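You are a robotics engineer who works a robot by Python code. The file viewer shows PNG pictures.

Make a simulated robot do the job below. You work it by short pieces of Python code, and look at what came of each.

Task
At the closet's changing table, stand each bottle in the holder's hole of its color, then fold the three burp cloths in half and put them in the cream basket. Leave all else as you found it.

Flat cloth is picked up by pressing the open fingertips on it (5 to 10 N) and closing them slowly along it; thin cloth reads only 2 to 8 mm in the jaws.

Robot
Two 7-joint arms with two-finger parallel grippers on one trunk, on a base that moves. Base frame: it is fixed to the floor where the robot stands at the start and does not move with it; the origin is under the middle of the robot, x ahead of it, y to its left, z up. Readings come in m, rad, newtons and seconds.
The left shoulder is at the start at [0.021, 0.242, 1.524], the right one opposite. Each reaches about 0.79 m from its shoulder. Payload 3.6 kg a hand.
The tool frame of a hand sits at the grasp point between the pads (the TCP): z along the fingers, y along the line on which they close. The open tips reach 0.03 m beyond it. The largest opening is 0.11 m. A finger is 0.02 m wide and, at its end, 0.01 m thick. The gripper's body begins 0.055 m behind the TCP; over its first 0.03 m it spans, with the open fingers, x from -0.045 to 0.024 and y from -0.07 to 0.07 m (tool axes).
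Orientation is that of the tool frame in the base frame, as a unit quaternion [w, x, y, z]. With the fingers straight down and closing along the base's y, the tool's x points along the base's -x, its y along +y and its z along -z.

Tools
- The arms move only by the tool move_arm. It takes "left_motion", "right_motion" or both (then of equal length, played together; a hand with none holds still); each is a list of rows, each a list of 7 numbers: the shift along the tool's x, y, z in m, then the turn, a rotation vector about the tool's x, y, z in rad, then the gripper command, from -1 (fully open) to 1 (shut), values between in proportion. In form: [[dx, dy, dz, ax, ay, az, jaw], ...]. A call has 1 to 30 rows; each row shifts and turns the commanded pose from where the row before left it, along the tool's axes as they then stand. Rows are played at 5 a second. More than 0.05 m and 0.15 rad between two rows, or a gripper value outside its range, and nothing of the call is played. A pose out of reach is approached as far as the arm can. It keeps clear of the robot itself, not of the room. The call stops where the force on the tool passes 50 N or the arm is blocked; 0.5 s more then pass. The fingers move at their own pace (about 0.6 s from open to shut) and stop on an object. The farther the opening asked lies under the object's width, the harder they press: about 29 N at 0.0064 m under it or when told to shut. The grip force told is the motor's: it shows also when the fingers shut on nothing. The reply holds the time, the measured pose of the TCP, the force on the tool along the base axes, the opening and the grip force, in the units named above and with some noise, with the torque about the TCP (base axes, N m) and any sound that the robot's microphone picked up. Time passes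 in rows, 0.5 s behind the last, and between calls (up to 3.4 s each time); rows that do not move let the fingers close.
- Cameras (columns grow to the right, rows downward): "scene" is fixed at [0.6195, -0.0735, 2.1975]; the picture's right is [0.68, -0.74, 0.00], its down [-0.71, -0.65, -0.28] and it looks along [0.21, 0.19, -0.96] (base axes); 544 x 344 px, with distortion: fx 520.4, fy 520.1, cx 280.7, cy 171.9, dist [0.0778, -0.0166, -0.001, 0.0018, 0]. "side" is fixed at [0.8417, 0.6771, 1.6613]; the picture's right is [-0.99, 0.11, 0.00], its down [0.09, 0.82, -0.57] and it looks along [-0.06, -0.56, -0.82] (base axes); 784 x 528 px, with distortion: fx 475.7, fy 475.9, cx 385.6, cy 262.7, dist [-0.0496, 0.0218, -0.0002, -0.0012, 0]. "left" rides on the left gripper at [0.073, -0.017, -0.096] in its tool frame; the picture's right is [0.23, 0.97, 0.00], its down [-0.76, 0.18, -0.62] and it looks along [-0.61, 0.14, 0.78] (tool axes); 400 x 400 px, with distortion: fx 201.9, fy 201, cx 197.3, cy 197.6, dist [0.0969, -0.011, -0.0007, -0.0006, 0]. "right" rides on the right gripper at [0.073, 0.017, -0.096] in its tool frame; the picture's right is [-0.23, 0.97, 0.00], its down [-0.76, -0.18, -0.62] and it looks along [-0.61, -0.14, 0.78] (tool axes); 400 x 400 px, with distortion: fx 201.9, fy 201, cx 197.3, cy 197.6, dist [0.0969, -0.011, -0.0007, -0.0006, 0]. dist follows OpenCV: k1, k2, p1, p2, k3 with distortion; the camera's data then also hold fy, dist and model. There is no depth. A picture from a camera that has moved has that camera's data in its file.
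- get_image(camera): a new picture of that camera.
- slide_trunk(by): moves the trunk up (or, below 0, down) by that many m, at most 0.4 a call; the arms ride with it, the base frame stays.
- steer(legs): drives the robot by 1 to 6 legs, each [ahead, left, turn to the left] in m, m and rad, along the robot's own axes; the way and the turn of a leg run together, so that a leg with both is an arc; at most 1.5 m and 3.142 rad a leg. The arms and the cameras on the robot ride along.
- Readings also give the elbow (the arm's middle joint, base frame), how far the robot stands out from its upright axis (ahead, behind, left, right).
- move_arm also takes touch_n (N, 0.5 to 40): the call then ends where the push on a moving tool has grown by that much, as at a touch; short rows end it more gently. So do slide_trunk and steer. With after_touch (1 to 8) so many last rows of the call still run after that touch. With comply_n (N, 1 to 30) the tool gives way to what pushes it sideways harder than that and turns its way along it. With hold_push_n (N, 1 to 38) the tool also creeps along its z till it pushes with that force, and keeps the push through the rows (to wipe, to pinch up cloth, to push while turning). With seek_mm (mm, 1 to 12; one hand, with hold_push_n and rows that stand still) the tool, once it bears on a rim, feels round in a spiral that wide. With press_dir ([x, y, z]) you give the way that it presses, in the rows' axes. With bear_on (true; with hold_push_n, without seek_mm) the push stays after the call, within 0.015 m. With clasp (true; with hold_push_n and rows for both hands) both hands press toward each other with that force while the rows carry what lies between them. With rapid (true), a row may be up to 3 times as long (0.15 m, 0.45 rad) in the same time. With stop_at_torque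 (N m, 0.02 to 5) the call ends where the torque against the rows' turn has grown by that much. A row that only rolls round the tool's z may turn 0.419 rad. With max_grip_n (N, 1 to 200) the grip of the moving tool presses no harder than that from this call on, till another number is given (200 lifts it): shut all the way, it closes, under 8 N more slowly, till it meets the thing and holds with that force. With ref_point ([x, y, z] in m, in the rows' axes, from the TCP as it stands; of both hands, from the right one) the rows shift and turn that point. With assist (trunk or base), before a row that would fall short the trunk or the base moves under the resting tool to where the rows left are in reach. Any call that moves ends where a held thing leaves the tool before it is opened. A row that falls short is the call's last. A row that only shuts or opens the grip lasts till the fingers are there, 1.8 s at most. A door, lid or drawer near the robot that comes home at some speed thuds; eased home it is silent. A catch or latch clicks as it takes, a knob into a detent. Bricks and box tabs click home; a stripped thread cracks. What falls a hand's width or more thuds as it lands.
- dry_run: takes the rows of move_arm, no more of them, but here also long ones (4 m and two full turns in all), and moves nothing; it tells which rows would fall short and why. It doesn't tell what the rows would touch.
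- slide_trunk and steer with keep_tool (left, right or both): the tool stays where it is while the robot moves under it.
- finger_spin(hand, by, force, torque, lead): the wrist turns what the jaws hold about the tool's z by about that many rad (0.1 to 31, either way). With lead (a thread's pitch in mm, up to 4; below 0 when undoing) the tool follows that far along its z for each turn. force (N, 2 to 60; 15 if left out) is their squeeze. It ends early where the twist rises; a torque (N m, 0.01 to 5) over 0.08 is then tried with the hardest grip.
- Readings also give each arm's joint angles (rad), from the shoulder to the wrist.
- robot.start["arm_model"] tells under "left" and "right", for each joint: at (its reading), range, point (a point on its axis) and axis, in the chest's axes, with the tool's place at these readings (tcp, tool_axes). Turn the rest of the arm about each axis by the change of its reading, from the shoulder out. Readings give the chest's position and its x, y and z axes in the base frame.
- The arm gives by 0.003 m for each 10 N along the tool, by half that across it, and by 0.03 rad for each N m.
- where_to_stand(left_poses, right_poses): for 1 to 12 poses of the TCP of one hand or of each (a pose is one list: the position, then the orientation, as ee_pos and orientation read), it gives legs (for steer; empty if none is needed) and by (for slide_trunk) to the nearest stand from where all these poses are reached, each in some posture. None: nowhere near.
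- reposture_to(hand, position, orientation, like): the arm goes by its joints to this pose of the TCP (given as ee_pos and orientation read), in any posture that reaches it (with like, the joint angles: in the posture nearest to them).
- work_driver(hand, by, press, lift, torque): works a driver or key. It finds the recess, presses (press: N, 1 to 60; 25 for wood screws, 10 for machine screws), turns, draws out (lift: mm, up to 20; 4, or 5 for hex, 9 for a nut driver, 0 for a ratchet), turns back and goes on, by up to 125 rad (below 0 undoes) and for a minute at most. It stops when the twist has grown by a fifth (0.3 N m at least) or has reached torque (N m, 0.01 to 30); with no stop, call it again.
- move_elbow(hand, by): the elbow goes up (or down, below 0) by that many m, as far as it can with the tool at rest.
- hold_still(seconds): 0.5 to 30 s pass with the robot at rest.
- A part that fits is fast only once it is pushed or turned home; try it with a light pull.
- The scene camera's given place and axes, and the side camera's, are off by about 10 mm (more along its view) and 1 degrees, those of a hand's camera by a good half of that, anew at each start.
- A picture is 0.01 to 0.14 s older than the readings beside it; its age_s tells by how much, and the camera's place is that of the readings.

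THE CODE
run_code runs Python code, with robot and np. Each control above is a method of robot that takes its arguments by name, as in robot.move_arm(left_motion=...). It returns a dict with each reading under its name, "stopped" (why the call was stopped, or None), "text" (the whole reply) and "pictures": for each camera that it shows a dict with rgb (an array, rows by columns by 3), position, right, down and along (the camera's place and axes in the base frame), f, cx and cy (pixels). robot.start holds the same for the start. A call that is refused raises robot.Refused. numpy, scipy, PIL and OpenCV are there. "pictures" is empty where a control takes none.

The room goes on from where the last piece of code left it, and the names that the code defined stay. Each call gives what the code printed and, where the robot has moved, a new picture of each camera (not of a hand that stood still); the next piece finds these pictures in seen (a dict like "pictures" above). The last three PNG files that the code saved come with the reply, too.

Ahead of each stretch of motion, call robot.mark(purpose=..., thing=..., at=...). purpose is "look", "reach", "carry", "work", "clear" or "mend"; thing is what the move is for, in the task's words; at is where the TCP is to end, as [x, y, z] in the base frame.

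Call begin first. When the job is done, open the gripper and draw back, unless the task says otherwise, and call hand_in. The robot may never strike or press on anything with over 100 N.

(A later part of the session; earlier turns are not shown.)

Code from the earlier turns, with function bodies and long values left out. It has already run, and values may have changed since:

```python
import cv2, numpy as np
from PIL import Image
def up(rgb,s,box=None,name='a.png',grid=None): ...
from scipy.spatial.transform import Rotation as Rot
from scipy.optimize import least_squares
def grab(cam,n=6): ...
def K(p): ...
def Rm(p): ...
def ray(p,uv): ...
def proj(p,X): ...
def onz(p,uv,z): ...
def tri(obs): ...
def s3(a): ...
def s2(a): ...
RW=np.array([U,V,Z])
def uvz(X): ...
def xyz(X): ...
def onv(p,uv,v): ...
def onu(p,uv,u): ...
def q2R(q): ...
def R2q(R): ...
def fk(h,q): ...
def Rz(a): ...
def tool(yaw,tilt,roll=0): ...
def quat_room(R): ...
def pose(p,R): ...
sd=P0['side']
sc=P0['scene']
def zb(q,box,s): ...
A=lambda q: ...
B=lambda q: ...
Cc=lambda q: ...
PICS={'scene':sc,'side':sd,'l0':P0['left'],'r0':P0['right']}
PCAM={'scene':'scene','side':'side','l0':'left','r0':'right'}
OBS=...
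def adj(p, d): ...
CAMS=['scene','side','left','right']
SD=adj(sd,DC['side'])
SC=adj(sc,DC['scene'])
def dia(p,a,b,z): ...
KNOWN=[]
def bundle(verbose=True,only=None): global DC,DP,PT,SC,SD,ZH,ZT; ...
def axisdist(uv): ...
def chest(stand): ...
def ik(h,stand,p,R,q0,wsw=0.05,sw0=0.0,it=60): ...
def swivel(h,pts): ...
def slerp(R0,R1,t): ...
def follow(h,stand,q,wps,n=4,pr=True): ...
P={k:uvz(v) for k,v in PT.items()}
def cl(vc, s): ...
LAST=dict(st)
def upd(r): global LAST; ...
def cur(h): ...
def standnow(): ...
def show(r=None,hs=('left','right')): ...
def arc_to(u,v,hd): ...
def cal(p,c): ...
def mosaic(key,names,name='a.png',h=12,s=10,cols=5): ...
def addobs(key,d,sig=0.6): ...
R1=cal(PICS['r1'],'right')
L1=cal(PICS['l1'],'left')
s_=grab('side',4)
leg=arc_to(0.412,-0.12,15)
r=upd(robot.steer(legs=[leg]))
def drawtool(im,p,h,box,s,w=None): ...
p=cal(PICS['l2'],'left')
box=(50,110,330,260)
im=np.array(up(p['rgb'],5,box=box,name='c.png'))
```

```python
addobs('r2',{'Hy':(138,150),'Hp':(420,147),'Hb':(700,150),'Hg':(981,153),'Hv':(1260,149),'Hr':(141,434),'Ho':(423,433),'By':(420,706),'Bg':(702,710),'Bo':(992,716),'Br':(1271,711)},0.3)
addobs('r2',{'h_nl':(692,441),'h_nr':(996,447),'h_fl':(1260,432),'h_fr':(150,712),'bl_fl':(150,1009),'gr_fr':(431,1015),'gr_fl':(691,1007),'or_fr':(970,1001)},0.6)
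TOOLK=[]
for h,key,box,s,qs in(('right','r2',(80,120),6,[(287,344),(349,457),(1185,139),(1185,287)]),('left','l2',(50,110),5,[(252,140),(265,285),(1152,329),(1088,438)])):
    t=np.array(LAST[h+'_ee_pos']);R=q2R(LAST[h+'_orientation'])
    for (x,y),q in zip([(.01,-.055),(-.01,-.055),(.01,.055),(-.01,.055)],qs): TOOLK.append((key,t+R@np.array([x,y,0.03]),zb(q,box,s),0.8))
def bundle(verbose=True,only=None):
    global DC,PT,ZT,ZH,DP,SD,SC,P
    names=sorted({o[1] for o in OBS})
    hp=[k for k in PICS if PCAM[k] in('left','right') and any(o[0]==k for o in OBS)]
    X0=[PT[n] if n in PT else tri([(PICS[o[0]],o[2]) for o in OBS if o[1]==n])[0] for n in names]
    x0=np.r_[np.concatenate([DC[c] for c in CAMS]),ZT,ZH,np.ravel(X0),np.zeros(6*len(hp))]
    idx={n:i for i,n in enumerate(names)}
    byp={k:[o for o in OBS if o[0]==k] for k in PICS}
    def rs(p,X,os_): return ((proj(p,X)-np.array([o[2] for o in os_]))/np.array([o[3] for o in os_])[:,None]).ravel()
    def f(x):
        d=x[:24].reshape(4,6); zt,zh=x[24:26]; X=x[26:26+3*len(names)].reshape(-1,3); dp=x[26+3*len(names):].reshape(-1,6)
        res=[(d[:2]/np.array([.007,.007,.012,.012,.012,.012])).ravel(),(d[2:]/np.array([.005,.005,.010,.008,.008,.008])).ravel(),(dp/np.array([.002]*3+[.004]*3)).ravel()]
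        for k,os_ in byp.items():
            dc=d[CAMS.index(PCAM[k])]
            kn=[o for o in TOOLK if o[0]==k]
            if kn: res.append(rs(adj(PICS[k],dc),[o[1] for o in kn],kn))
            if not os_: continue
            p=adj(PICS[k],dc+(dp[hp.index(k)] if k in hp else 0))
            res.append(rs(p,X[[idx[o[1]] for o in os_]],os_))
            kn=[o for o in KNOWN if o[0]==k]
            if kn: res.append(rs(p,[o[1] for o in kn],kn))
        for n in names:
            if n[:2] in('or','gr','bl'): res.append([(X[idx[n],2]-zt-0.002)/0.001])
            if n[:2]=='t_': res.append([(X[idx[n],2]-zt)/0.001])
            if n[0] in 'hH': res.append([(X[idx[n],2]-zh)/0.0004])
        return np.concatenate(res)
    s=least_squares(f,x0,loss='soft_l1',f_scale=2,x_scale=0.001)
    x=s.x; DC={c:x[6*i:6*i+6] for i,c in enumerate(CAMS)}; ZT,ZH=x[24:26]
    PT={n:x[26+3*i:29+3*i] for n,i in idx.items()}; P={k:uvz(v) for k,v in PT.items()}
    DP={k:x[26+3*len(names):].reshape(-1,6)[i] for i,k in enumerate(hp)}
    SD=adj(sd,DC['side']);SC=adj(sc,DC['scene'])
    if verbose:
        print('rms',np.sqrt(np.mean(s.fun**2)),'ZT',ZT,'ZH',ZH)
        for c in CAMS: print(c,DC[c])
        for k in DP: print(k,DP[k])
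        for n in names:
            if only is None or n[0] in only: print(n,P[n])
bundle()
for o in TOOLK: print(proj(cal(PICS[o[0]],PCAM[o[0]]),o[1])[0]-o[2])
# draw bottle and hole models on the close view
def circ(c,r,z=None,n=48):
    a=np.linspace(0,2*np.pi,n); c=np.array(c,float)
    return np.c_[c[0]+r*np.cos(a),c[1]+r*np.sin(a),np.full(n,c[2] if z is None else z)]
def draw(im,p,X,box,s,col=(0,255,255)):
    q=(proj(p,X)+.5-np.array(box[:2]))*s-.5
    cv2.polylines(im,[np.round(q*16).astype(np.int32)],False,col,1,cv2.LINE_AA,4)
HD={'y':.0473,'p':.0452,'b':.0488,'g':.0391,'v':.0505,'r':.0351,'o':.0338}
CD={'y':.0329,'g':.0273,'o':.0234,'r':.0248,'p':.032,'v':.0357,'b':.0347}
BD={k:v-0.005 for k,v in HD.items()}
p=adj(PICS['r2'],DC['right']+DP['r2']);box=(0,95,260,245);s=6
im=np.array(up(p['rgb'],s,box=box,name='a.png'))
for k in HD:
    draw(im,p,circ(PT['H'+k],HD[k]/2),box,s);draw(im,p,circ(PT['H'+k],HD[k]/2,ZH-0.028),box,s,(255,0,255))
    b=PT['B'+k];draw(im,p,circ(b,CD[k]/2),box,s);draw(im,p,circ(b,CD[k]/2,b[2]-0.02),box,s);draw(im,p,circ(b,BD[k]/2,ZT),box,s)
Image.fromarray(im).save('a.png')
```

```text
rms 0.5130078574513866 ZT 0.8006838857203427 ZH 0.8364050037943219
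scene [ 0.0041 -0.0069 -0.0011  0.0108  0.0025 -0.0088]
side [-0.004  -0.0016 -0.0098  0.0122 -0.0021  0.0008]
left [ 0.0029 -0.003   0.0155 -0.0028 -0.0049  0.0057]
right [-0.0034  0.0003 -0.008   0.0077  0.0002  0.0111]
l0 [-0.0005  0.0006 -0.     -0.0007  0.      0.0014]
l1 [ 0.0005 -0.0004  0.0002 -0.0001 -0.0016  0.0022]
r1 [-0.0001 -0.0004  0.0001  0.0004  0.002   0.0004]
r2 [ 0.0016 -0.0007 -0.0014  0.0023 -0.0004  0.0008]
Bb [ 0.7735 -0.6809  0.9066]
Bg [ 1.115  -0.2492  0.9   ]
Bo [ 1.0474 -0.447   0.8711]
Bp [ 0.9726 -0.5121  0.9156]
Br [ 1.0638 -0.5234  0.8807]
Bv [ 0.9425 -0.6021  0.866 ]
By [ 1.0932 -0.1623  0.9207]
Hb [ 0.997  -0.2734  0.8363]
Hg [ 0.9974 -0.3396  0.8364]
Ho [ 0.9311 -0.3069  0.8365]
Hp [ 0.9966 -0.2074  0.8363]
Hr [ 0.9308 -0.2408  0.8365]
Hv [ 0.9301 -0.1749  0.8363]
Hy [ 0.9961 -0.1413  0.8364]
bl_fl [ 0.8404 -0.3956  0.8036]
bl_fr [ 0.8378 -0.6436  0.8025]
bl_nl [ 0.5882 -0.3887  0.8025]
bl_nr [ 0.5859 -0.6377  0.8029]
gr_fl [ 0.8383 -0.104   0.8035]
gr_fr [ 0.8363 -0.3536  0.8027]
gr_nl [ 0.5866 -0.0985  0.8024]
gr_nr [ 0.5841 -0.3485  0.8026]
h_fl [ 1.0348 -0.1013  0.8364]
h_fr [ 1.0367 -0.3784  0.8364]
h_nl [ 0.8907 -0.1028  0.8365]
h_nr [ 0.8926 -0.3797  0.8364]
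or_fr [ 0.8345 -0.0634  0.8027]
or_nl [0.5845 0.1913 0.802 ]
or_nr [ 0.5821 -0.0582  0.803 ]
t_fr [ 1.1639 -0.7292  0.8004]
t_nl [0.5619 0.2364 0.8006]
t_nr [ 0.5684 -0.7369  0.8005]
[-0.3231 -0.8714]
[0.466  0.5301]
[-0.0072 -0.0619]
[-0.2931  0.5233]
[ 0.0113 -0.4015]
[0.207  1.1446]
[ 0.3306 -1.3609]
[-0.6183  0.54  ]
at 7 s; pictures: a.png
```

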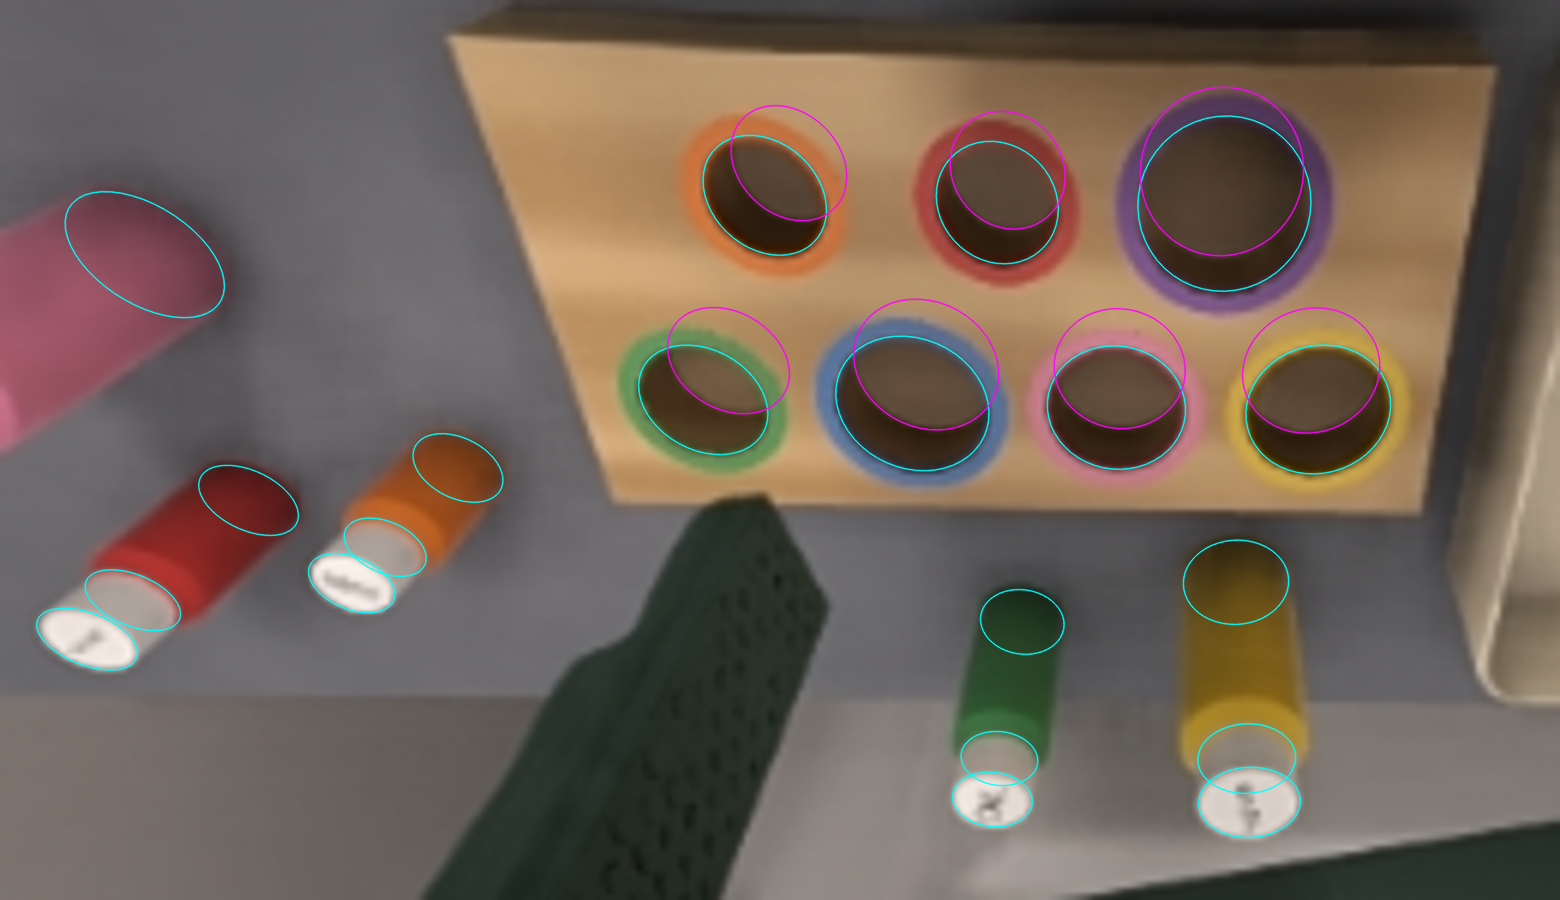

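```python
from scipy.ndimage import gaussian_filter1d
def jaw(w): return float(np.clip(1-2*w/0.11,-1,1))
JAW={'left':-1.0,'right':-1.0}
def plan(W,vmax=0.04,wmax=0.135,rnd=0.025,acc=0.014,minrows=2):
    """W: {hand:[(p,R,jaw or None),...]} in room axes, same number of waypoints; returns rows and poses"""
    hs=list(W); n=len(W[hs[0]]); pts={}
    for h in hs:
        p,R=cur(h); L=[(p,R,JAW[h])]
        for w in W[h]:
            L.append((np.array(w[0],float) if w[0] is not None else L[-1][0],w[1] if w[1] is not None else L[-1][1],w[2] if len(w)>2 and w[2] is not None else L[-1][2]))
        pts[h]=L
    ds=0.001; D={h:[] for h in hs}
    for i in range(n):
        ln=max(max(np.linalg.norm(pts[h][i+1][0]-pts[h][i][0]),np.linalg.norm(Rot.from_matrix(pts[h][i][1].T@pts[h][i+1][1]).as_rotvec())*vmax/wmax) for h in hs)
        m=max(1,int(np.ceil(ln/ds)))
        for h in hs:
            a,b=pts[h][i],pts[h][i+1]; t=np.arange(m)/m
            rv=Rot.from_matrix(a[1].T@b[1]).as_rotvec()
            Rs=(Rot.from_matrix(a[1])*Rot.from_rotvec(np.outer(t,rv))).as_matrix().reshape(m,9)
            D[h].append(np.c_[a[0]+np.outer(t,b[0]-a[0]),Rs,a[2]+t*(b[2]-a[2])])
    for h in hs:
        b=pts[h][-1]; X=np.vstack(D[h]+[np.r_[b[0],b[1].ravel(),b[2]][None]])
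        if n>1 and rnd>0 and len(X)>8:
            k=min(len(X)-1,int(4*rnd/ds)); Xp=np.vstack([2*X[0]-X[k:0:-1],X,2*X[-1]-X[-2:-k-2:-1]])
            X=gaussian_filter1d(Xp,rnd/ds/2,axis=0,mode='nearest')[k:k+len(X)]
        D[h]=X
    M=len(D[hs[0]]); Lt=(M-1)*ds
    N=minrows
    while True:
        prof=np.minimum(vmax,acc*np.minimum(np.arange(1,N+1),np.arange(N,0,-1)))
        if prof.sum()>=Lt: break
        N+=1
    s=np.cumsum(prof)/prof.sum()*(M-1)
    rows={};poses={}
    for h in hs:
        p,R=pts[h][0][:2]; rows[h]=[];poses[h]=[]
        for si in s:
            i=min(int(si),M-2); x=D[h][i]+(si-i)*(D[h][i+1]-D[h][i])
            u,_,vt=np.linalg.svd(x[3:12].reshape(3,3)); R2=u@vt
            rows[h].append([float(a) for a in np.r_[R.T@(x[:3]-p),Rot.from_matrix(R.T@R2).as_rotvec(),np.clip(x[12],-1,1)]])
            p,R=x[:3],R2; poses[h].append((p,R))
    return rows,poses
def sim(poses,pr=True):
    S=standnow()
    for h in poses:
        q=np.array(LAST[h+'_joint angles']); out=[]
        for p,R in poses[h]:
            q,e,er,pts,sw=ik(h,S,p,R,q); out.append(np.r_[e,er,np.degrees(sw),np.linalg.norm(pts[5]-pts[1]),pts[3],q])
        out=np.array(out)
        print(h,len(out),'rows; max e %.4f %.3f'%(out[:,0].max(),out[:,1].max()),'sw',out[:,2].min().round(),out[:,2].max().round(),'d',out[:,3].max().round(3),'elbow min',out[:,4:7].min(0).round(3),'max',out[:,4:7].max(0).round(3),'q end',out[-1,7:].round(2))
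def go(W,check=True,pre=None,post=None,mv={},**kw):
    rows,poses=plan(W,**kw)
    for h in rows:
        if pre: rows[h]=pre[h]+rows[h]
        if post: rows[h]=rows[h]+post[h]
    args={h+'_motion':rows[h] for h in rows}
    n=len(next(iter(rows.values())))
    if check and n<=30:
        d=robot.dry_run(**args)
        if 'every row is in reach' not in d['text']:
            print('DRY:',d['text']); raise RuntimeError('not in reach')
    for i in range(0,n,30):
        r=upd(robot.move_arm(**{k:v[i:i+30] for k,v in args.items()},**mv))
        if r['stopped']: break
    for h in rows: JAW[h]=rows[h][-1][6]
    show(r,list(rows))
    for h in rows: print(' err',(cur(h)[0]-poses[h][-1][0]).round(4),Rot.from_matrix(cur(h)[1]@poses[h][-1][1].T).as_rotvec().round(3))
    return r
def mark(purpose,thing,p): robot.mark(purpose=purpose,thing=thing,at=[float(x) for x in xyz(p)])
G=np.array([-0.01,0,0.03])
TILT=35
def grasp_tcp(b,R):
    f=R[:,2].copy();f[2]=0;f/=np.linalg.norm(f)
    return np.array(b)-0.0015*f-np.array([0,0,0.017])-R@G
Ry=tool(10,TILT,180); gy=grasp_tcp(P['By'],Ry); print(gy)
hov=gy-Ry[:,2]*0.02+np.array([0,0,0.035])
tgt=hov+np.array([0,0,0.18]); p0,R0=cur('right')
W={'right':[((p0+tgt)/2,tool(12,TILT/2,-90),jaw(0.085)),(tgt,Ry,jaw(0.06))]}
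rows,poses=plan(W); sim(poses); print(robot.dry_run(right_motion=rows['right'])['text'],tgt)
```

```text
[ 1.0828 -0.1641  0.934 ]
right 25 rows; max e 0.0000 0.000 sw 0.0 0.0 d 0.535 elbow min [ 0.621 -0.297  1.241] max [ 0.693 -0.279  1.289] q end [ 0.63 -0.04 -0.05  1.15  2.64  1.39 -0.22]
every row is in reach [ 1.0715 -0.1661  1.1654]
at 7 s; pictures: scene, side
```

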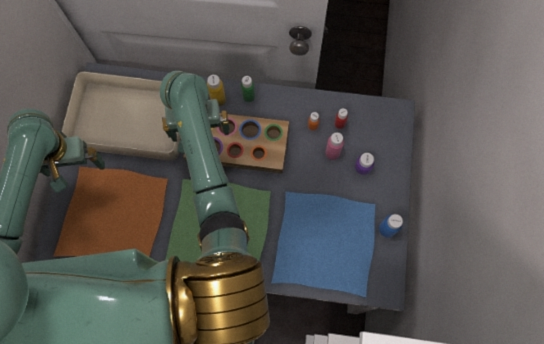

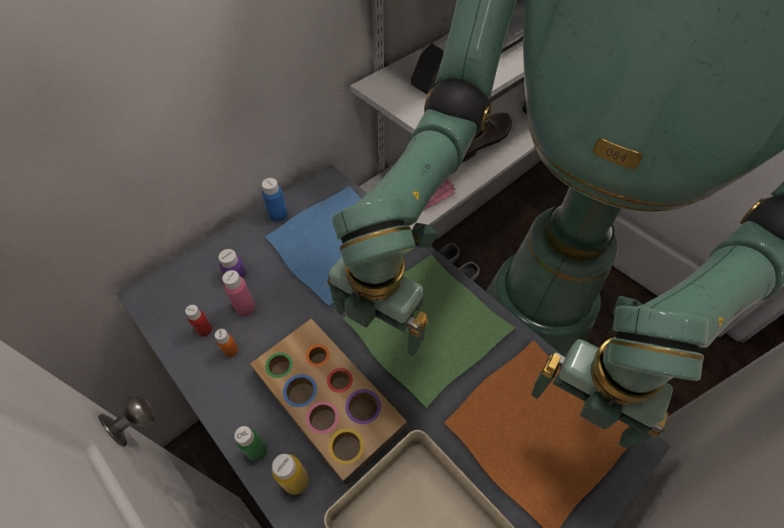

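```python
mark('reach','yellow bottle',hov)
r=go(W)
if not r['stopped']:
    PICS['r3']=grab('right',6);PCAM['r3']='right'
    dz=hov[2]-cur('right')[0][2]; print(dz, cur('left')[0][2]+dz)
    if cur('left')[0][2]+dz>0.88:
        r=upd(robot.slide_trunk(by=float(dz))); show(r)
```

```text
stopped: None t 12.5 []
stand [ 0.415 -0.121 15.565  1.524]
right [ 1.0719 -0.1649  1.1653] z [ 0.567  0.104 -0.817] y [ 0.176 -0.984 -0.003] w 0.061 g 0.1 F [-0.1 -0.   0.1] elbow [ 0.69  -0.273  1.289] q [ 0.63 -0.07 -0.01  1.15  2.62  1.39 -0.25]
 err [ 0.0004  0.0012 -0.0001] [ 0.004 -0.003  0.002]
-0.1798972444342397 0.8981027555657604
stopped: None t 15.2 []
stand [ 0.428 -0.117 15.565  1.344]
left [0.7667 0.0859 0.8992] z [-0.003 -0.004 -1.   ] y [-0.271  0.963 -0.003] w 0.11 g 0.0 F [-0.3  0.3  0.3] elbow [0.483 0.12  1.046] q [ 0.27 -0.05 -0.38  1.6   0.88 -2.3   1.24]
right [ 1.0723 -0.1655  0.9861] z [ 0.566  0.098 -0.818] y [ 0.172 -0.985  0.001] w 0.061 g 0.1 F [0.2 0.2 0.1] elbow [ 0.68  -0.222  1.11 ] q [ 0.65 -0.27  0.28  1.24  2.42  1.38 -0.48]
at 15 s; pictures: scene, right, left, side
```

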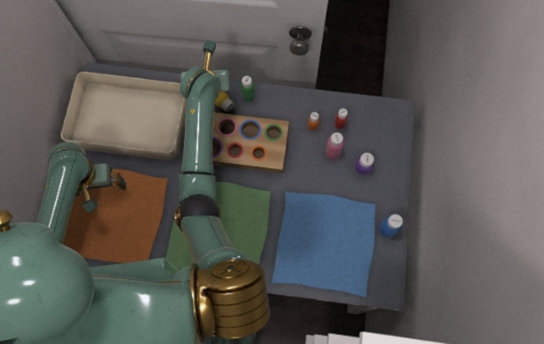

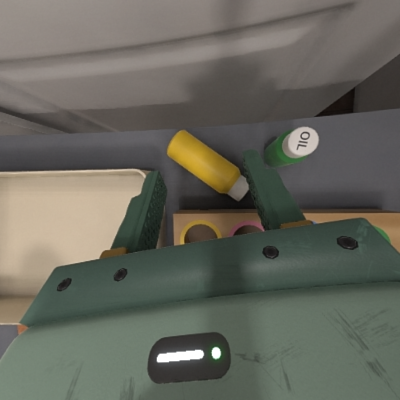

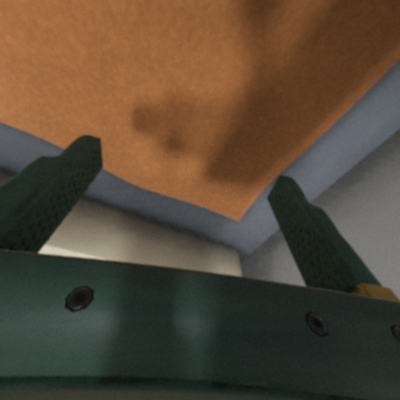

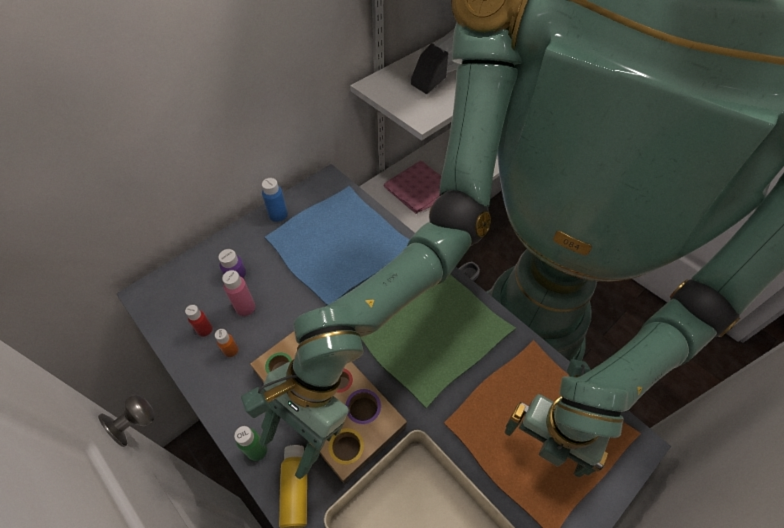

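```python
print(r['text'])
PICS['r4']=grab('right',8);PCAM['r4']='right'
S4=grab('side',6);C4=grab('scene',6)
up(PICS['r3']['rgb'],3,name='a.png');up(PICS['r4']['rgb'],5,box=(110,90,340,260),name='b.png');up(S4['rgb'],5,box=(210,330,440,528),name='c.png')
```

```text
time_s: 15.2
left_ee_pos: [0.5734, 0.5162, 0.8992]
left_orientation: [-0.001, -0.433, 0.901, -0.002]
left_contact_force: [-0.4, 0.1, 0.3]
left_moment: [-0.03, -0.04, 0.0]
left_width: 0.11
left_gripper_force: 0.0
left_joint angles: [0.269, -0.052, -0.377, 1.595, 0.881, -2.304, 1.239]
left_elbow: [0.323, 0.379, 1.0461]
right_ee_pos: [0.9682, 0.4896, 0.9861]
right_orientation: [-0.116, 0.879, 0.369, 0.278]
right_contact_force: [0.0, 0.3, 0.1]
right_moment: [-0.04, 0.02, -0.01]
right_width: 0.061
right_gripper_force: 0.1
right_joint angles: [0.649, -0.267, 0.281, 1.243, 2.416, 1.381, -0.475]
right_elbow: [0.682, 0.2152, 1.11]
trunk travel left (down, up): [-0.457, 0.306]
robot x, y, heading: [0.4087, 0.1422, 0.893]
stands out: [0.65, 0.29, 0.3, 0.31]
chest position: [0.4162, 0.1537, 1.3438]
chest axes: [[0.6301, 0.7753, -0.0437], [-0.776, 0.6307, 0.0], [0.0276, 0.034, 0.999]]
at 15 s; pictures: a.png, b.png, c.png
```

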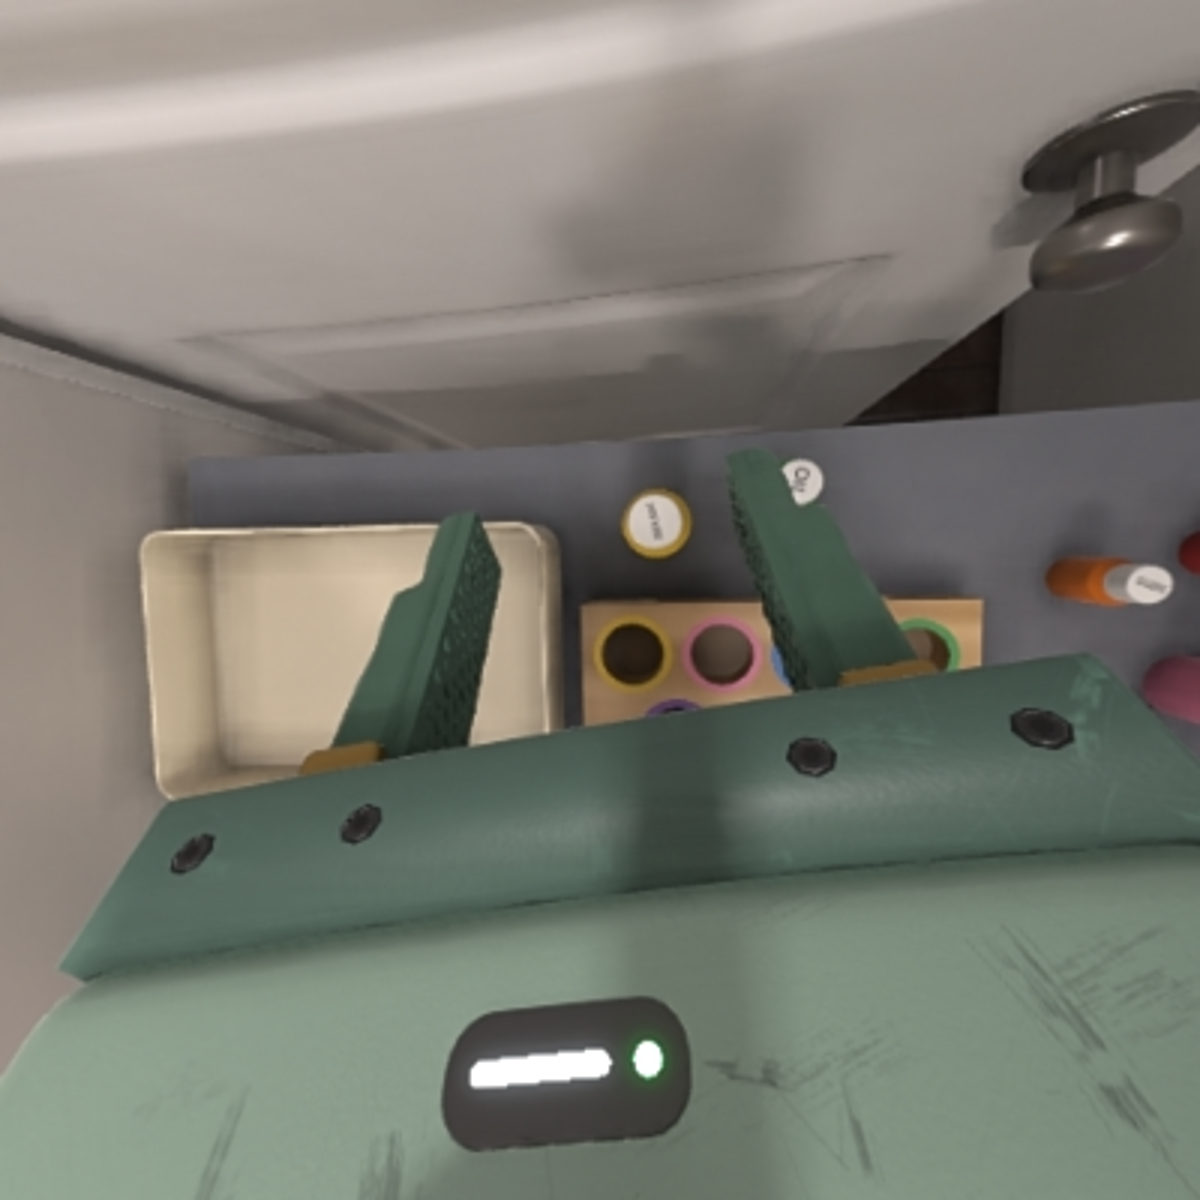

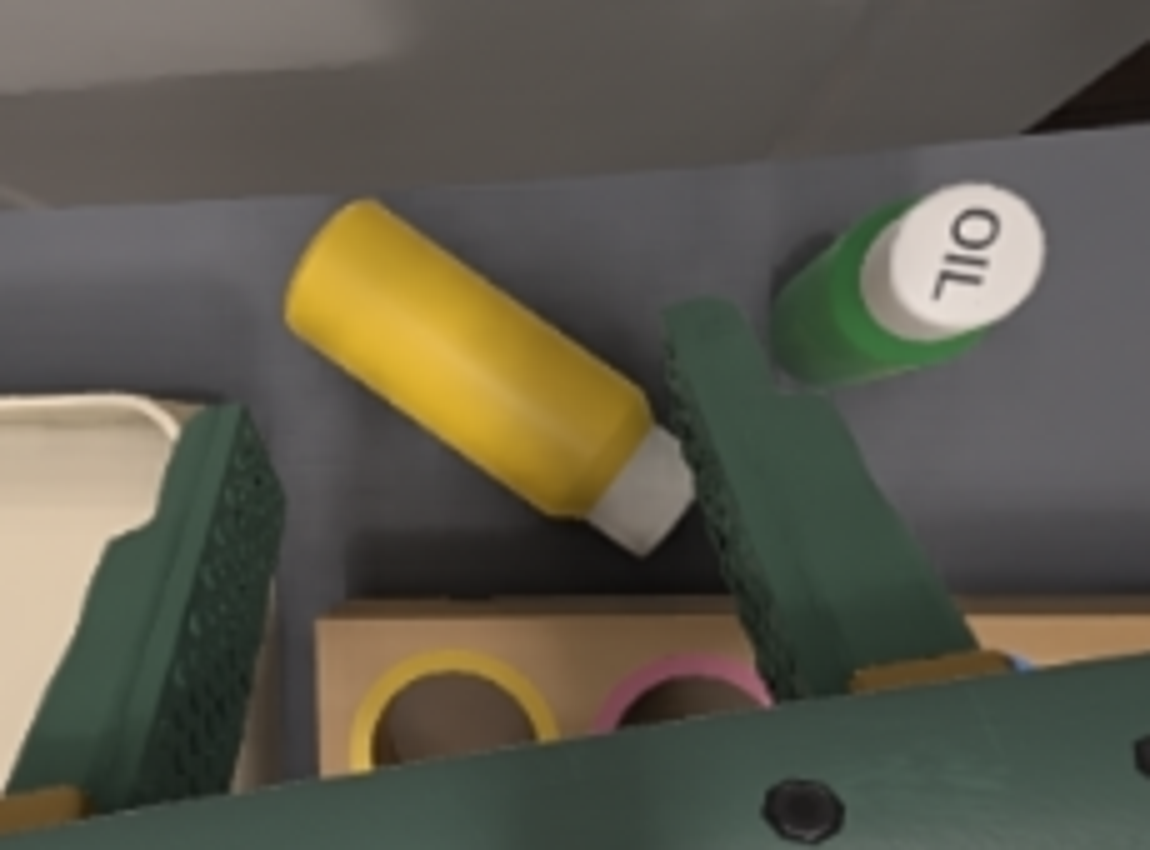

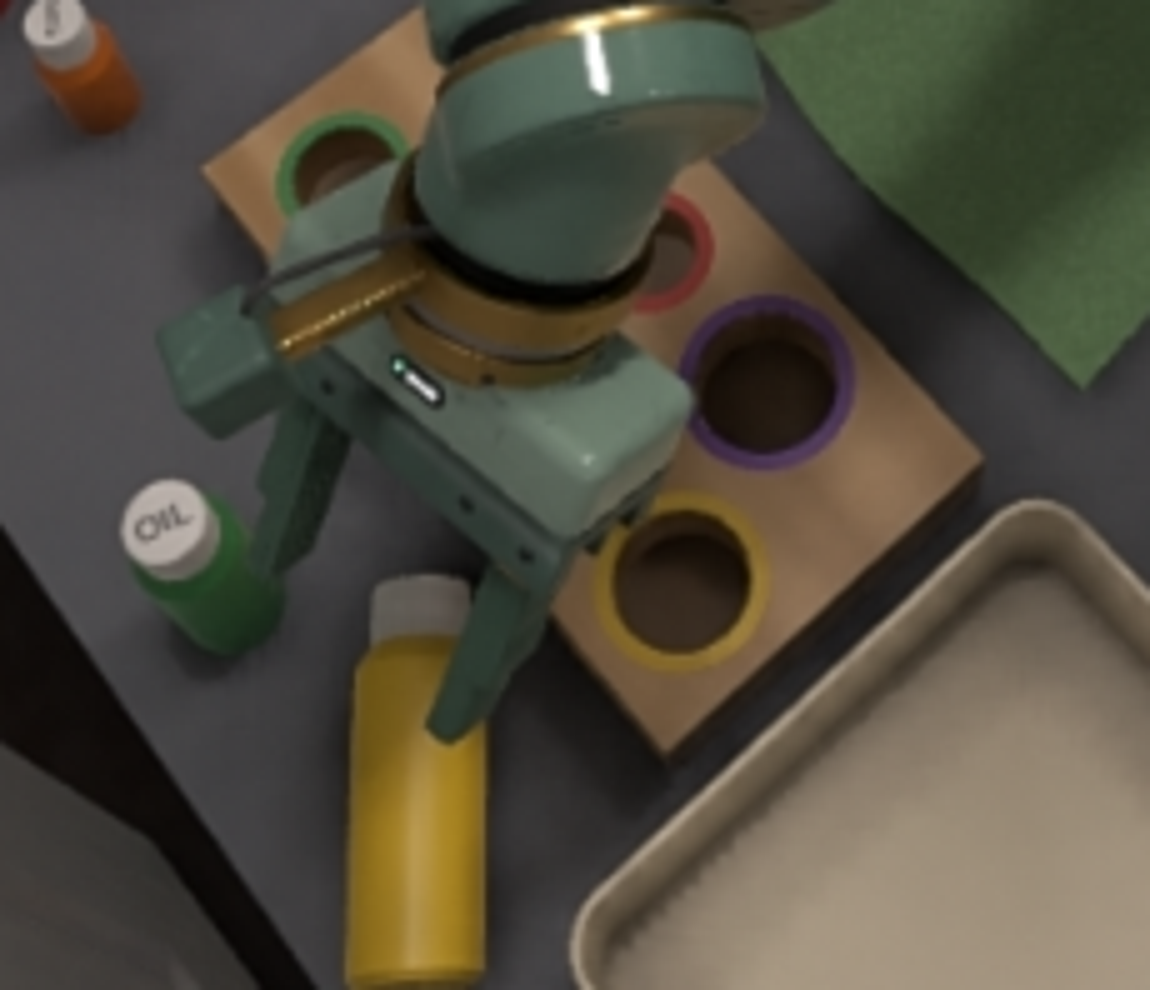

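```python
mosaic('r3',['Hy','Hp','h_fl','h_fr','By','Bo'],'a.png',h=20,s=7,cols=3)
mosaic('r4',['h_fl','Bg','Hy','Hp'],'b.png',h=30,s=6,cols=4)
R4=cal(PICS['r4'],'right');S4c=adj(S4,DC['side'])
f4=lambda q: zb(q,(110,90),5); g4=lambda q: zb(q,(210,330),5)
for n,a,b in [('captop',f4((670,520)),g4((420,583))),('bottom',f4((325,255)),g4((415,982)))]:
    print(n,uvz(onz(R4,a,ZT+0.0215)),uvz(onz(S4c,b,ZT+0.0215)))
```

```text
captop [[ 1.0655 -0.2056  0.8222]] [[ 1.0627 -0.2043  0.8222]]
bottom [[ 1.1445 -0.1088  0.8222]] [[ 1.1363 -0.1046  0.8222]]
at 15 s; pictures: a.png, b.png
```

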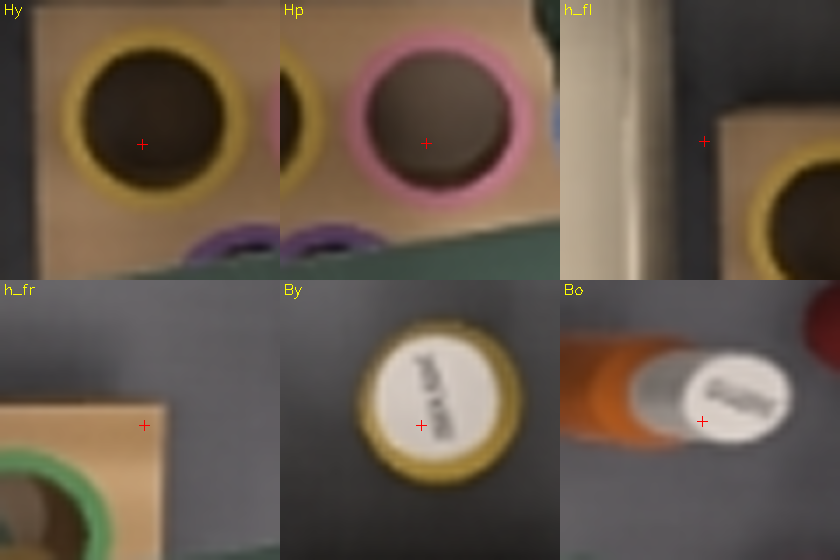

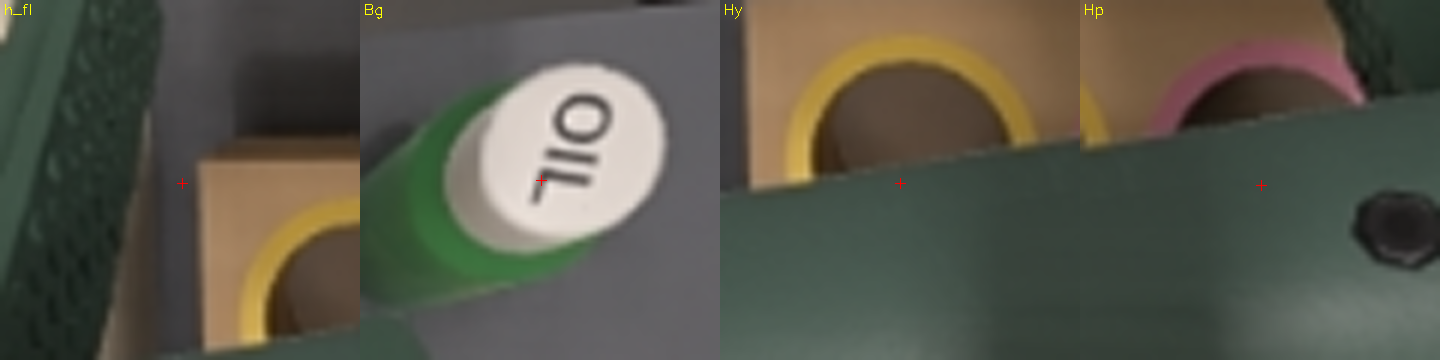

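```python
addobs('r3',{'Hy':(153,119),'Hp':(440,119),'By':(437,398),'Bo':(737,398)},0.3)
addobs('r3',{'h_fl':(719,117),'h_fr':(168,405)},0.5)
addobs('r4',{'h_fl':(198,160),'Bg':(574,152)},0.5)
p4=PICS['r4']
bundle(only='BH')
print(P['h_fl'],P['h_fr'],P['h_nr'])
def local(key):
    # camera with the mount fit only: where things are in the arm's own (told) frame in this posture
    return cal(PICS[key],PCAM[key])
for key in('r2','r3','r4'):
    for o in OBS:
        if o[0]==key and o[1][0] in 'BHh' and (key!='r2' or o[1] in('Hg','Bg')): print(key,o[1],(uvz(onz(local(key),o[2],PT[o[1]][2])[0])-P[o[1]]).round(4))
```

```text
rms 0.519727988368203 ZT 0.7988933718930654 ZH 0.8354578439055635
scene [ 0.0037 -0.0064 -0.0078  0.0121  0.0049 -0.0062]
side [-0.0055 -0.0033 -0.0138  0.0104 -0.0029  0.0047]
left [ 0.0032 -0.003   0.0155 -0.0037 -0.0068  0.0069]
right [-0.0029 -0.0007 -0.0081  0.0013 -0.0032  0.0109]
l0 [-0.0004  0.0004 -0.0001 -0.0004 -0.0001  0.002 ]
l1 [ 0.0003  0.0001  0.0006 -0.0009 -0.0022  0.0028]
r1 [-0.0008 -0.0006 -0.      0.0014  0.0016  0.0019]
r2 [ 0.0002  0.0001 -0.0012  0.0023 -0.0007  0.0021]
r3 [-0.0005  0.0009  0.0005 -0.0029 -0.0019 -0.0017]
r4 [-0.0012  0.0001  0.0001 -0.0009 -0.0009 -0.0015]
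Bb [ 0.774 -0.685  0.906]
Bg [ 1.1186 -0.252   0.9   ]
Bo [ 1.0501 -0.4508  0.871 ]
Bp [ 0.9747 -0.5159  0.9156]
Br [ 1.0663 -0.5276  0.8809]
Bv [ 0.9443 -0.6063  0.8656]
By [ 1.0968 -0.1645  0.9206]
Hb [ 1.0001 -0.2761  0.8354]
Hg [ 1.0003 -0.3426  0.8355]
Ho [ 0.9337 -0.3095  0.8356]
Hp [ 1.     -0.2096  0.8354]
Hr [ 0.9335 -0.243   0.8355]
Hv [ 0.9331 -0.1767  0.8354]
Hy [ 0.9997 -0.1431  0.8354]
[ 1.0386 -0.1032  0.8355] [ 1.0396 -0.3819  0.8355] [ 0.8948 -0.3825  0.8355]
r2 Hg [ 0.0016 -0.0002  0.    ]
r2 Bg [0.0019 0.0001 0.    ]
r3 Hy [ 0.0027 -0.0008  0.    ]
r3 Hp [ 0.0024 -0.0014  0.    ]
r3 By [ 0.0018 -0.0014  0.    ]
r3 Bo [ 0.0015 -0.002   0.    ]
r3 h_fl [ 0.0018 -0.002   0.    ]
r3 h_fr [ 0.0011 -0.0018  0.    ]
r4 h_fl [ 0.0007 -0.0014  0.    ]
r4 Bg [-0.     -0.0015  0.    ]
at 15 s; pictures: none, as the robot has not moved
```

```python
def chest(stand):
    if stand is None: return uvz(LAST['chest position']),RW@np.array(LAST['chest axes']).T
    u,v,hd,z=stand; return np.array([u,v,z]),Rz(np.radians(hd))@Rot.from_rotvec([0,0.0437+(1.344-z)*0.22,0]).as_matrix()
def sim(poses,S=None,q0=None):
    res={}
    for h in poses:
        q=np.array(LAST[h+'_joint angles']) if q0 is None else q0[h]; out=[]
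        for p,R in poses[h]:
            q,e,er,pts,sw=ik(h,S,p,R,q); out.append(np.r_[e,er,np.degrees(sw),np.linalg.norm(pts[5]-pts[1]),pts[3],q])
        out=np.array(out); res[h]=q
        print(h,len(out),'rows; max e %.4f %.3f'%(out[:,0].max(),out[:,1].max()),'sw',out[:,2].min().round(),out[:,2].max().round(),'d',out[:,3].max().round(3),'elbow min',out[:,4:7].min(0).round(3),'max',out[:,4:7].max(0).round(3),'q end',out[-1,7:].round(2))
    return res
c,Rc=chest(None); t,T,pts,_=fk('right',LAST['right_joint angles']); print(Rc@t+c,cur('right')[0],np.degrees(swivel('right',pts)))
OFF=np.array([0.0005,-0.0015,0])
Rg=tool(5,TILT,180); gg=grasp_tcp(P['Bg']+OFF,Rg)
W={'right':[(gg+[-0.008,0,0.05],Rg,jaw(0.055)),(gg,Rg,jaw(0.055))]}
rows,poses=plan(W,vmax=0.03,acc=0.007,rnd=0.015); sim(poses)
mark('reach','green bottle',gg)
r=go(W,vmax=0.03,acc=0.007,rnd=0.015)
def view(h='right',box=(120,90,320,260),s=6,name='a.png',circles=(),n=4):
    p=cal(grab(h,n),h); im=np.array(up(p['rgb'],s,box=box,name=name)); drawtool(im,p,h,box,s)
    for c,rad in circles: draw(im,p,circ(xyz(c),rad),box,s)
    Image.fromarray(im).save(name); return p
pv=view(circles=[(P['Bg']+OFF,CD['g']/2)])
```

```text
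[ 1.0719 -0.165   0.9871] [ 1.0723 -0.1655  0.9861] -23.170788042384256
right 9 rows; max e 0.0000 0.000 sw -0.0 0.0 d 0.567 elbow min [ 0.695 -0.312  1.098] max [ 0.718 -0.281  1.11 ] q end [ 0.68  0.06  0.08  0.89  2.8   1.08 -0.19]
stopped: None t 17.6 []
stand [ 0.428 -0.117 15.565  1.344]
right [ 1.1085 -0.2542  0.9128] z [ 0.568  0.052 -0.822] y [ 0.093 -0.996  0.001] w 0.055 g 0.1 F [-0.   0.1  0.2] elbow [ 0.714 -0.272  1.117] q [ 0.72 -0.1   0.45  0.89  2.59  1.05 -0.41]
 err [-0.0001  0.0002 -0.0005] [-0.001  0.004  0.006]
at 18 s; pictures: scene, right, side, a.png
```

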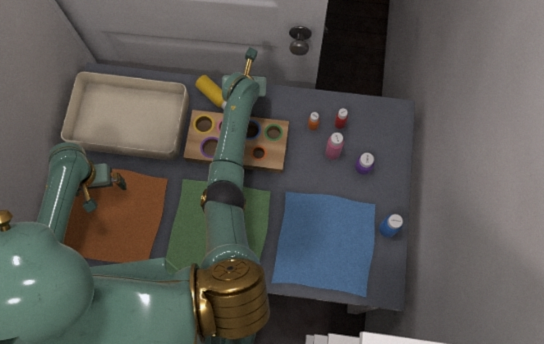

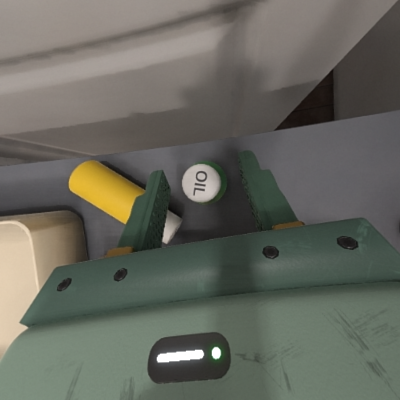

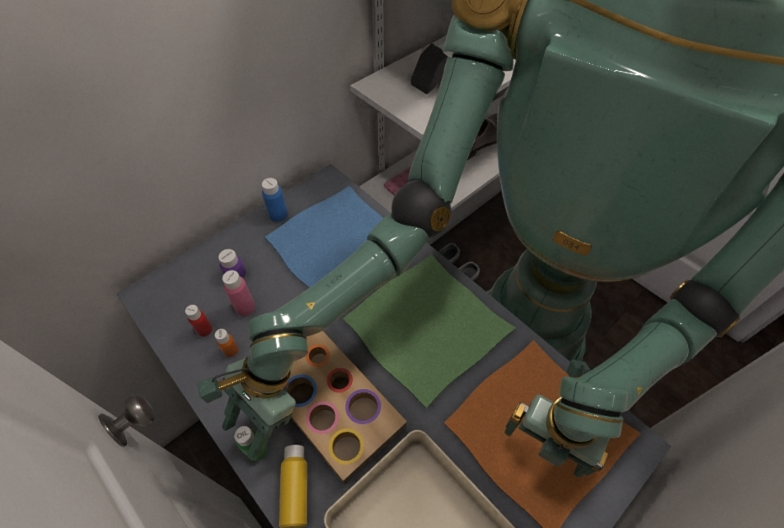

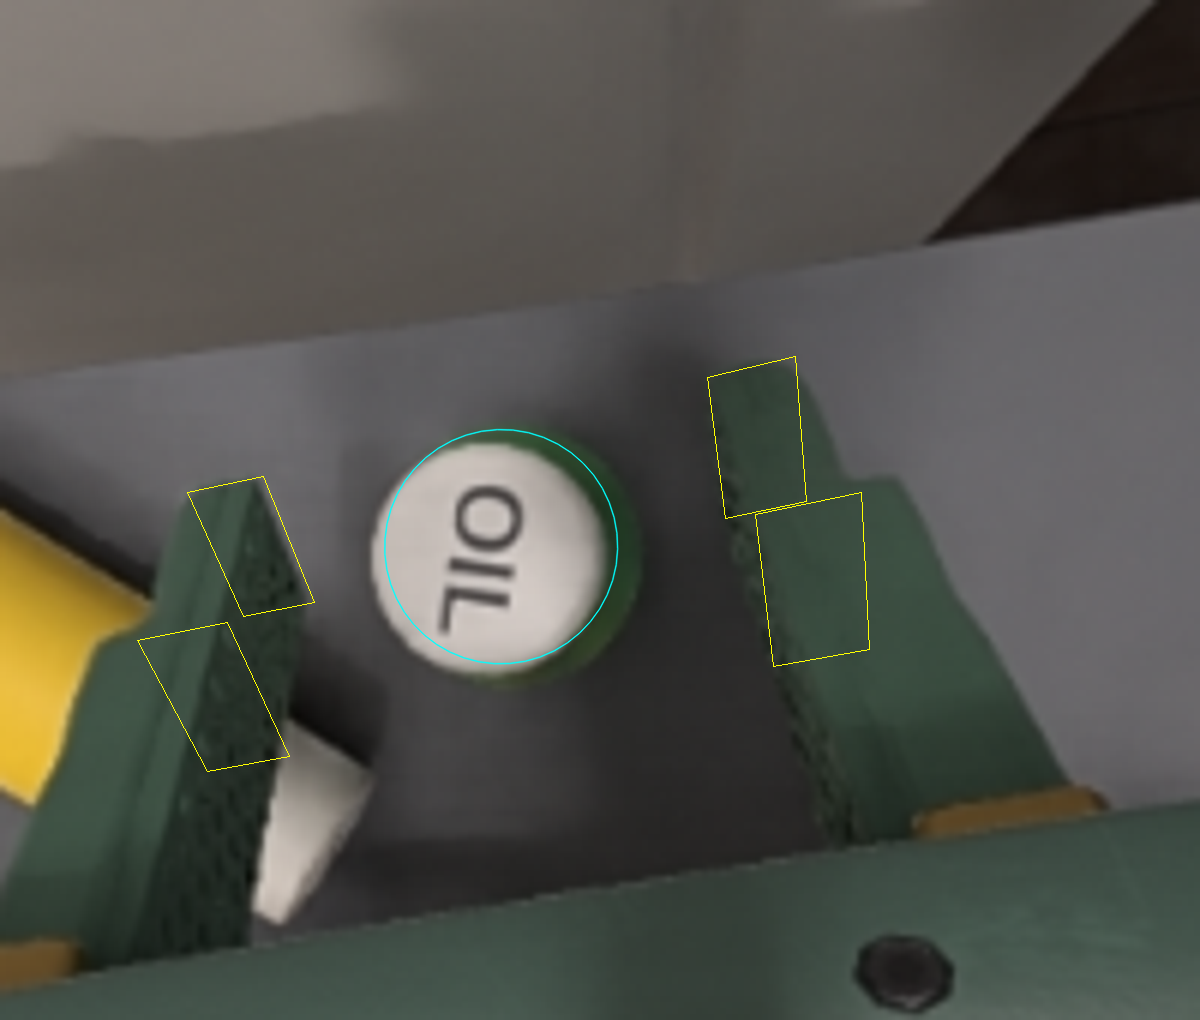

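```python
def ortho(p,z,u0,u1,v0,v1,res=0.0005):
    us=np.arange(u1,u0,-res);vs=np.arange(v1,v0,-res); VV,UU=np.meshgrid(vs,us)
    X=xyz(np.c_[UU.ravel(),VV.ravel(),np.full(UU.size,z)])
    c=(X-p['position'])@Rm(p).T; x=c[:,0]/c[:,2];y=c[:,1]/c[:,2]; r2=x*x+y*y; k1,k2,p1,p2,k3=p['dist']
    f=1+k1*r2+k2*r2*r2; xd=x*f+2*p1*x*y+p2*(r2+2*x*x); yd=y*f+p1*(r2+2*y*y)+2*p2*x*y
    mx=(xd*p['f']+p['cx']);my=(yd*p['fy']+p['cy']); bad=(c[:,2]<0.01)|(r2>3); mx[bad]=-9
    return cv2.remap(p['rgb'],mx.reshape(UU.shape).astype(np.float32),my.reshape(UU.shape).astype(np.float32),cv2.INTER_CUBIC),UU,VV
def capfit(p,c,rad):
    o,UU,VV=ortho(p,c[2],c[0]-0.035,c[0]+0.035,c[1]-0.035,c[1]+0.035,0.00025)
    g=o.min(2).astype(np.float32); 
    m=(g>0.72*np.percentile(g[np.hypot(UU-c[0],VV-c[1])<rad*0.8],60)).astype(np.uint8)
    m=cv2.morphologyEx(m,cv2.MORPH_CLOSE,np.ones((7,7),np.uint8))
    cs,_=cv2.findContours(m,cv2.RETR_EXTERNAL,cv2.CHAIN_APPROX_NONE)
    cs=max(cs,key=lambda k:cv2.pointPolygonTest(k,(140,140),True))[:,0]
    pts=np.c_[UU[cs[:,1],cs[:,0]],VV[cs[:,1],cs[:,0]]]
    s=least_squares(lambda x:np.linalg.norm(pts-x[:2],axis=1)-x[2],[c[0],c[1],rad],loss='cauchy',f_scale=0.0003)
    return np.array([s.x[0],s.x[1],c[2]]),2*s.x[2]
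HB=(0.885,1.05,-0.392,-0.093)
def feat(o):
    o=cv2.GaussianBlur(o.astype(np.float32),(0,0),1)+4; return np.log(o)
def holderoff(p,name=None,z=None):
    ref,UU,VV=ortho(adj(PICS['r2'],DC['right']+DP['r2']),ZH,*HB); o,_,_=ortho(p,ZH if z is None else z,*HB)
    def gr(o):
        F=feat(o); F=np.dstack([F[...,0]-F[...,1],F[...,2]-F[...,1],0.5*F.mean(2)])
        g=np.dstack([cv2.Sobel(F,-1,1,0),cv2.Sobel(F,-1,0,1)]); n=np.linalg.norm(g,axis=2,keepdims=True)
        return g/(n+0.25)
    a,b=gr(ref),gr(o); m=(UU>0.889)&(UU<1.044)
    for k in HD: m&=np.hypot(UU-P['H'+k][0],VV-P['H'+k][1])>HD[k]/2-0.002
    a=a*m[...,None]; S=np.zeros((33,33))
    for i in range(33):
        for j in range(33): S[i,j]=(a*np.roll(b,(16-i,16-j),(0,1))).sum()
    i,j=np.unravel_index(S.argmax(),S.shape); i=np.clip(i,1,31);j=np.clip(j,1,31)
    di=0.5*(S[i-1,j]-S[i+1,j])/(S[i-1,j]-2*S[i,j]+S[i+1,j]);dj=0.5*(S[i,j-1]-S[i,j+1])/(S[i,j-1]-2*S[i,j]+S[i,j+1])
    off=-np.array([i+di-16,j+dj-16,0])*0.0005
    if name:
        im=cv2.resize(o,None,fx=2,fy=2,interpolation=cv2.INTER_CUBIC)
        def px(X): return np.round((np.c_[(HB[3]-X[:,1]),(HB[1]-X[:,0])]/0.0005*2+0.5)*16).astype(np.int32)
        for k in HD: cv2.polylines(im,[px(circ(P['H'+k]+off,HD[k]/2))],False,(0,255,255),1,cv2.LINE_AA,4)
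        cv2.polylines(im,[px(np.array([P[n]+off for n in('h_fl','h_fr','h_nr','h_nl')]))],True,(0,255,255),1,cv2.LINE_AA,4)
        Image.fromarray(im).save(name)
    return off,S.max()
print(holderoff(local('r3')),holderoff(local('r4')))
cg,dg=capfit(pv,P['Bg']+OFF,CD['g']/2); print(cg,dg)
def close_rows(h,d,w,n=3):
    R=cur(h)[1]; return [[float(x) for x in R.T@d]+[0,0,0,jaw(w)]]+[[0,0,0,0,0,0,1.0]]*n
gg2=grasp_tcp(cg,cur('right')[1]); d=gg2-cur('right')[0]; print(d)
mark('reach','green bottle',gg2)
r=upd(robot.move_arm(right_motion=close_rows('right',d,0.040,1),max_grip_n=20)); JAW['right']=1.0; show(r,['right'])
pv=view(circles=[(cg,CD['g']/2)]); cg,dg=capfit(pv,cg,CD['g']/2); print(cg,dg)
```

```text
(array([ 0.002 , -0.0006, -0.    ]), np.float64(9119.32421875)) (array([ 0.0004, -0.0004, -0.    ]), np.float64(3220.5068359375))
[ 1.1179 -0.2513  0.9   ] 0.025984628092089315
[-0.0009  0.002   0.0005]
stopped: None t 19.3 []
stand [ 0.428 -0.117 15.565  1.344]
right [ 1.1079 -0.2526  0.9145] z [ 0.569  0.052 -0.821] y [ 0.093 -0.996  0.002] w 0.0263 g 17.0 F [-0.9 -0.4  3.4] elbow [ 0.714 -0.27   1.117] q [ 0.72 -0.1   0.44  0.9   2.58  1.05 -0.41]
[ 1.1182 -0.2505  0.9   ] 0.02583193452618007
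at 19 s; pictures: scene, right, side, a.png
```

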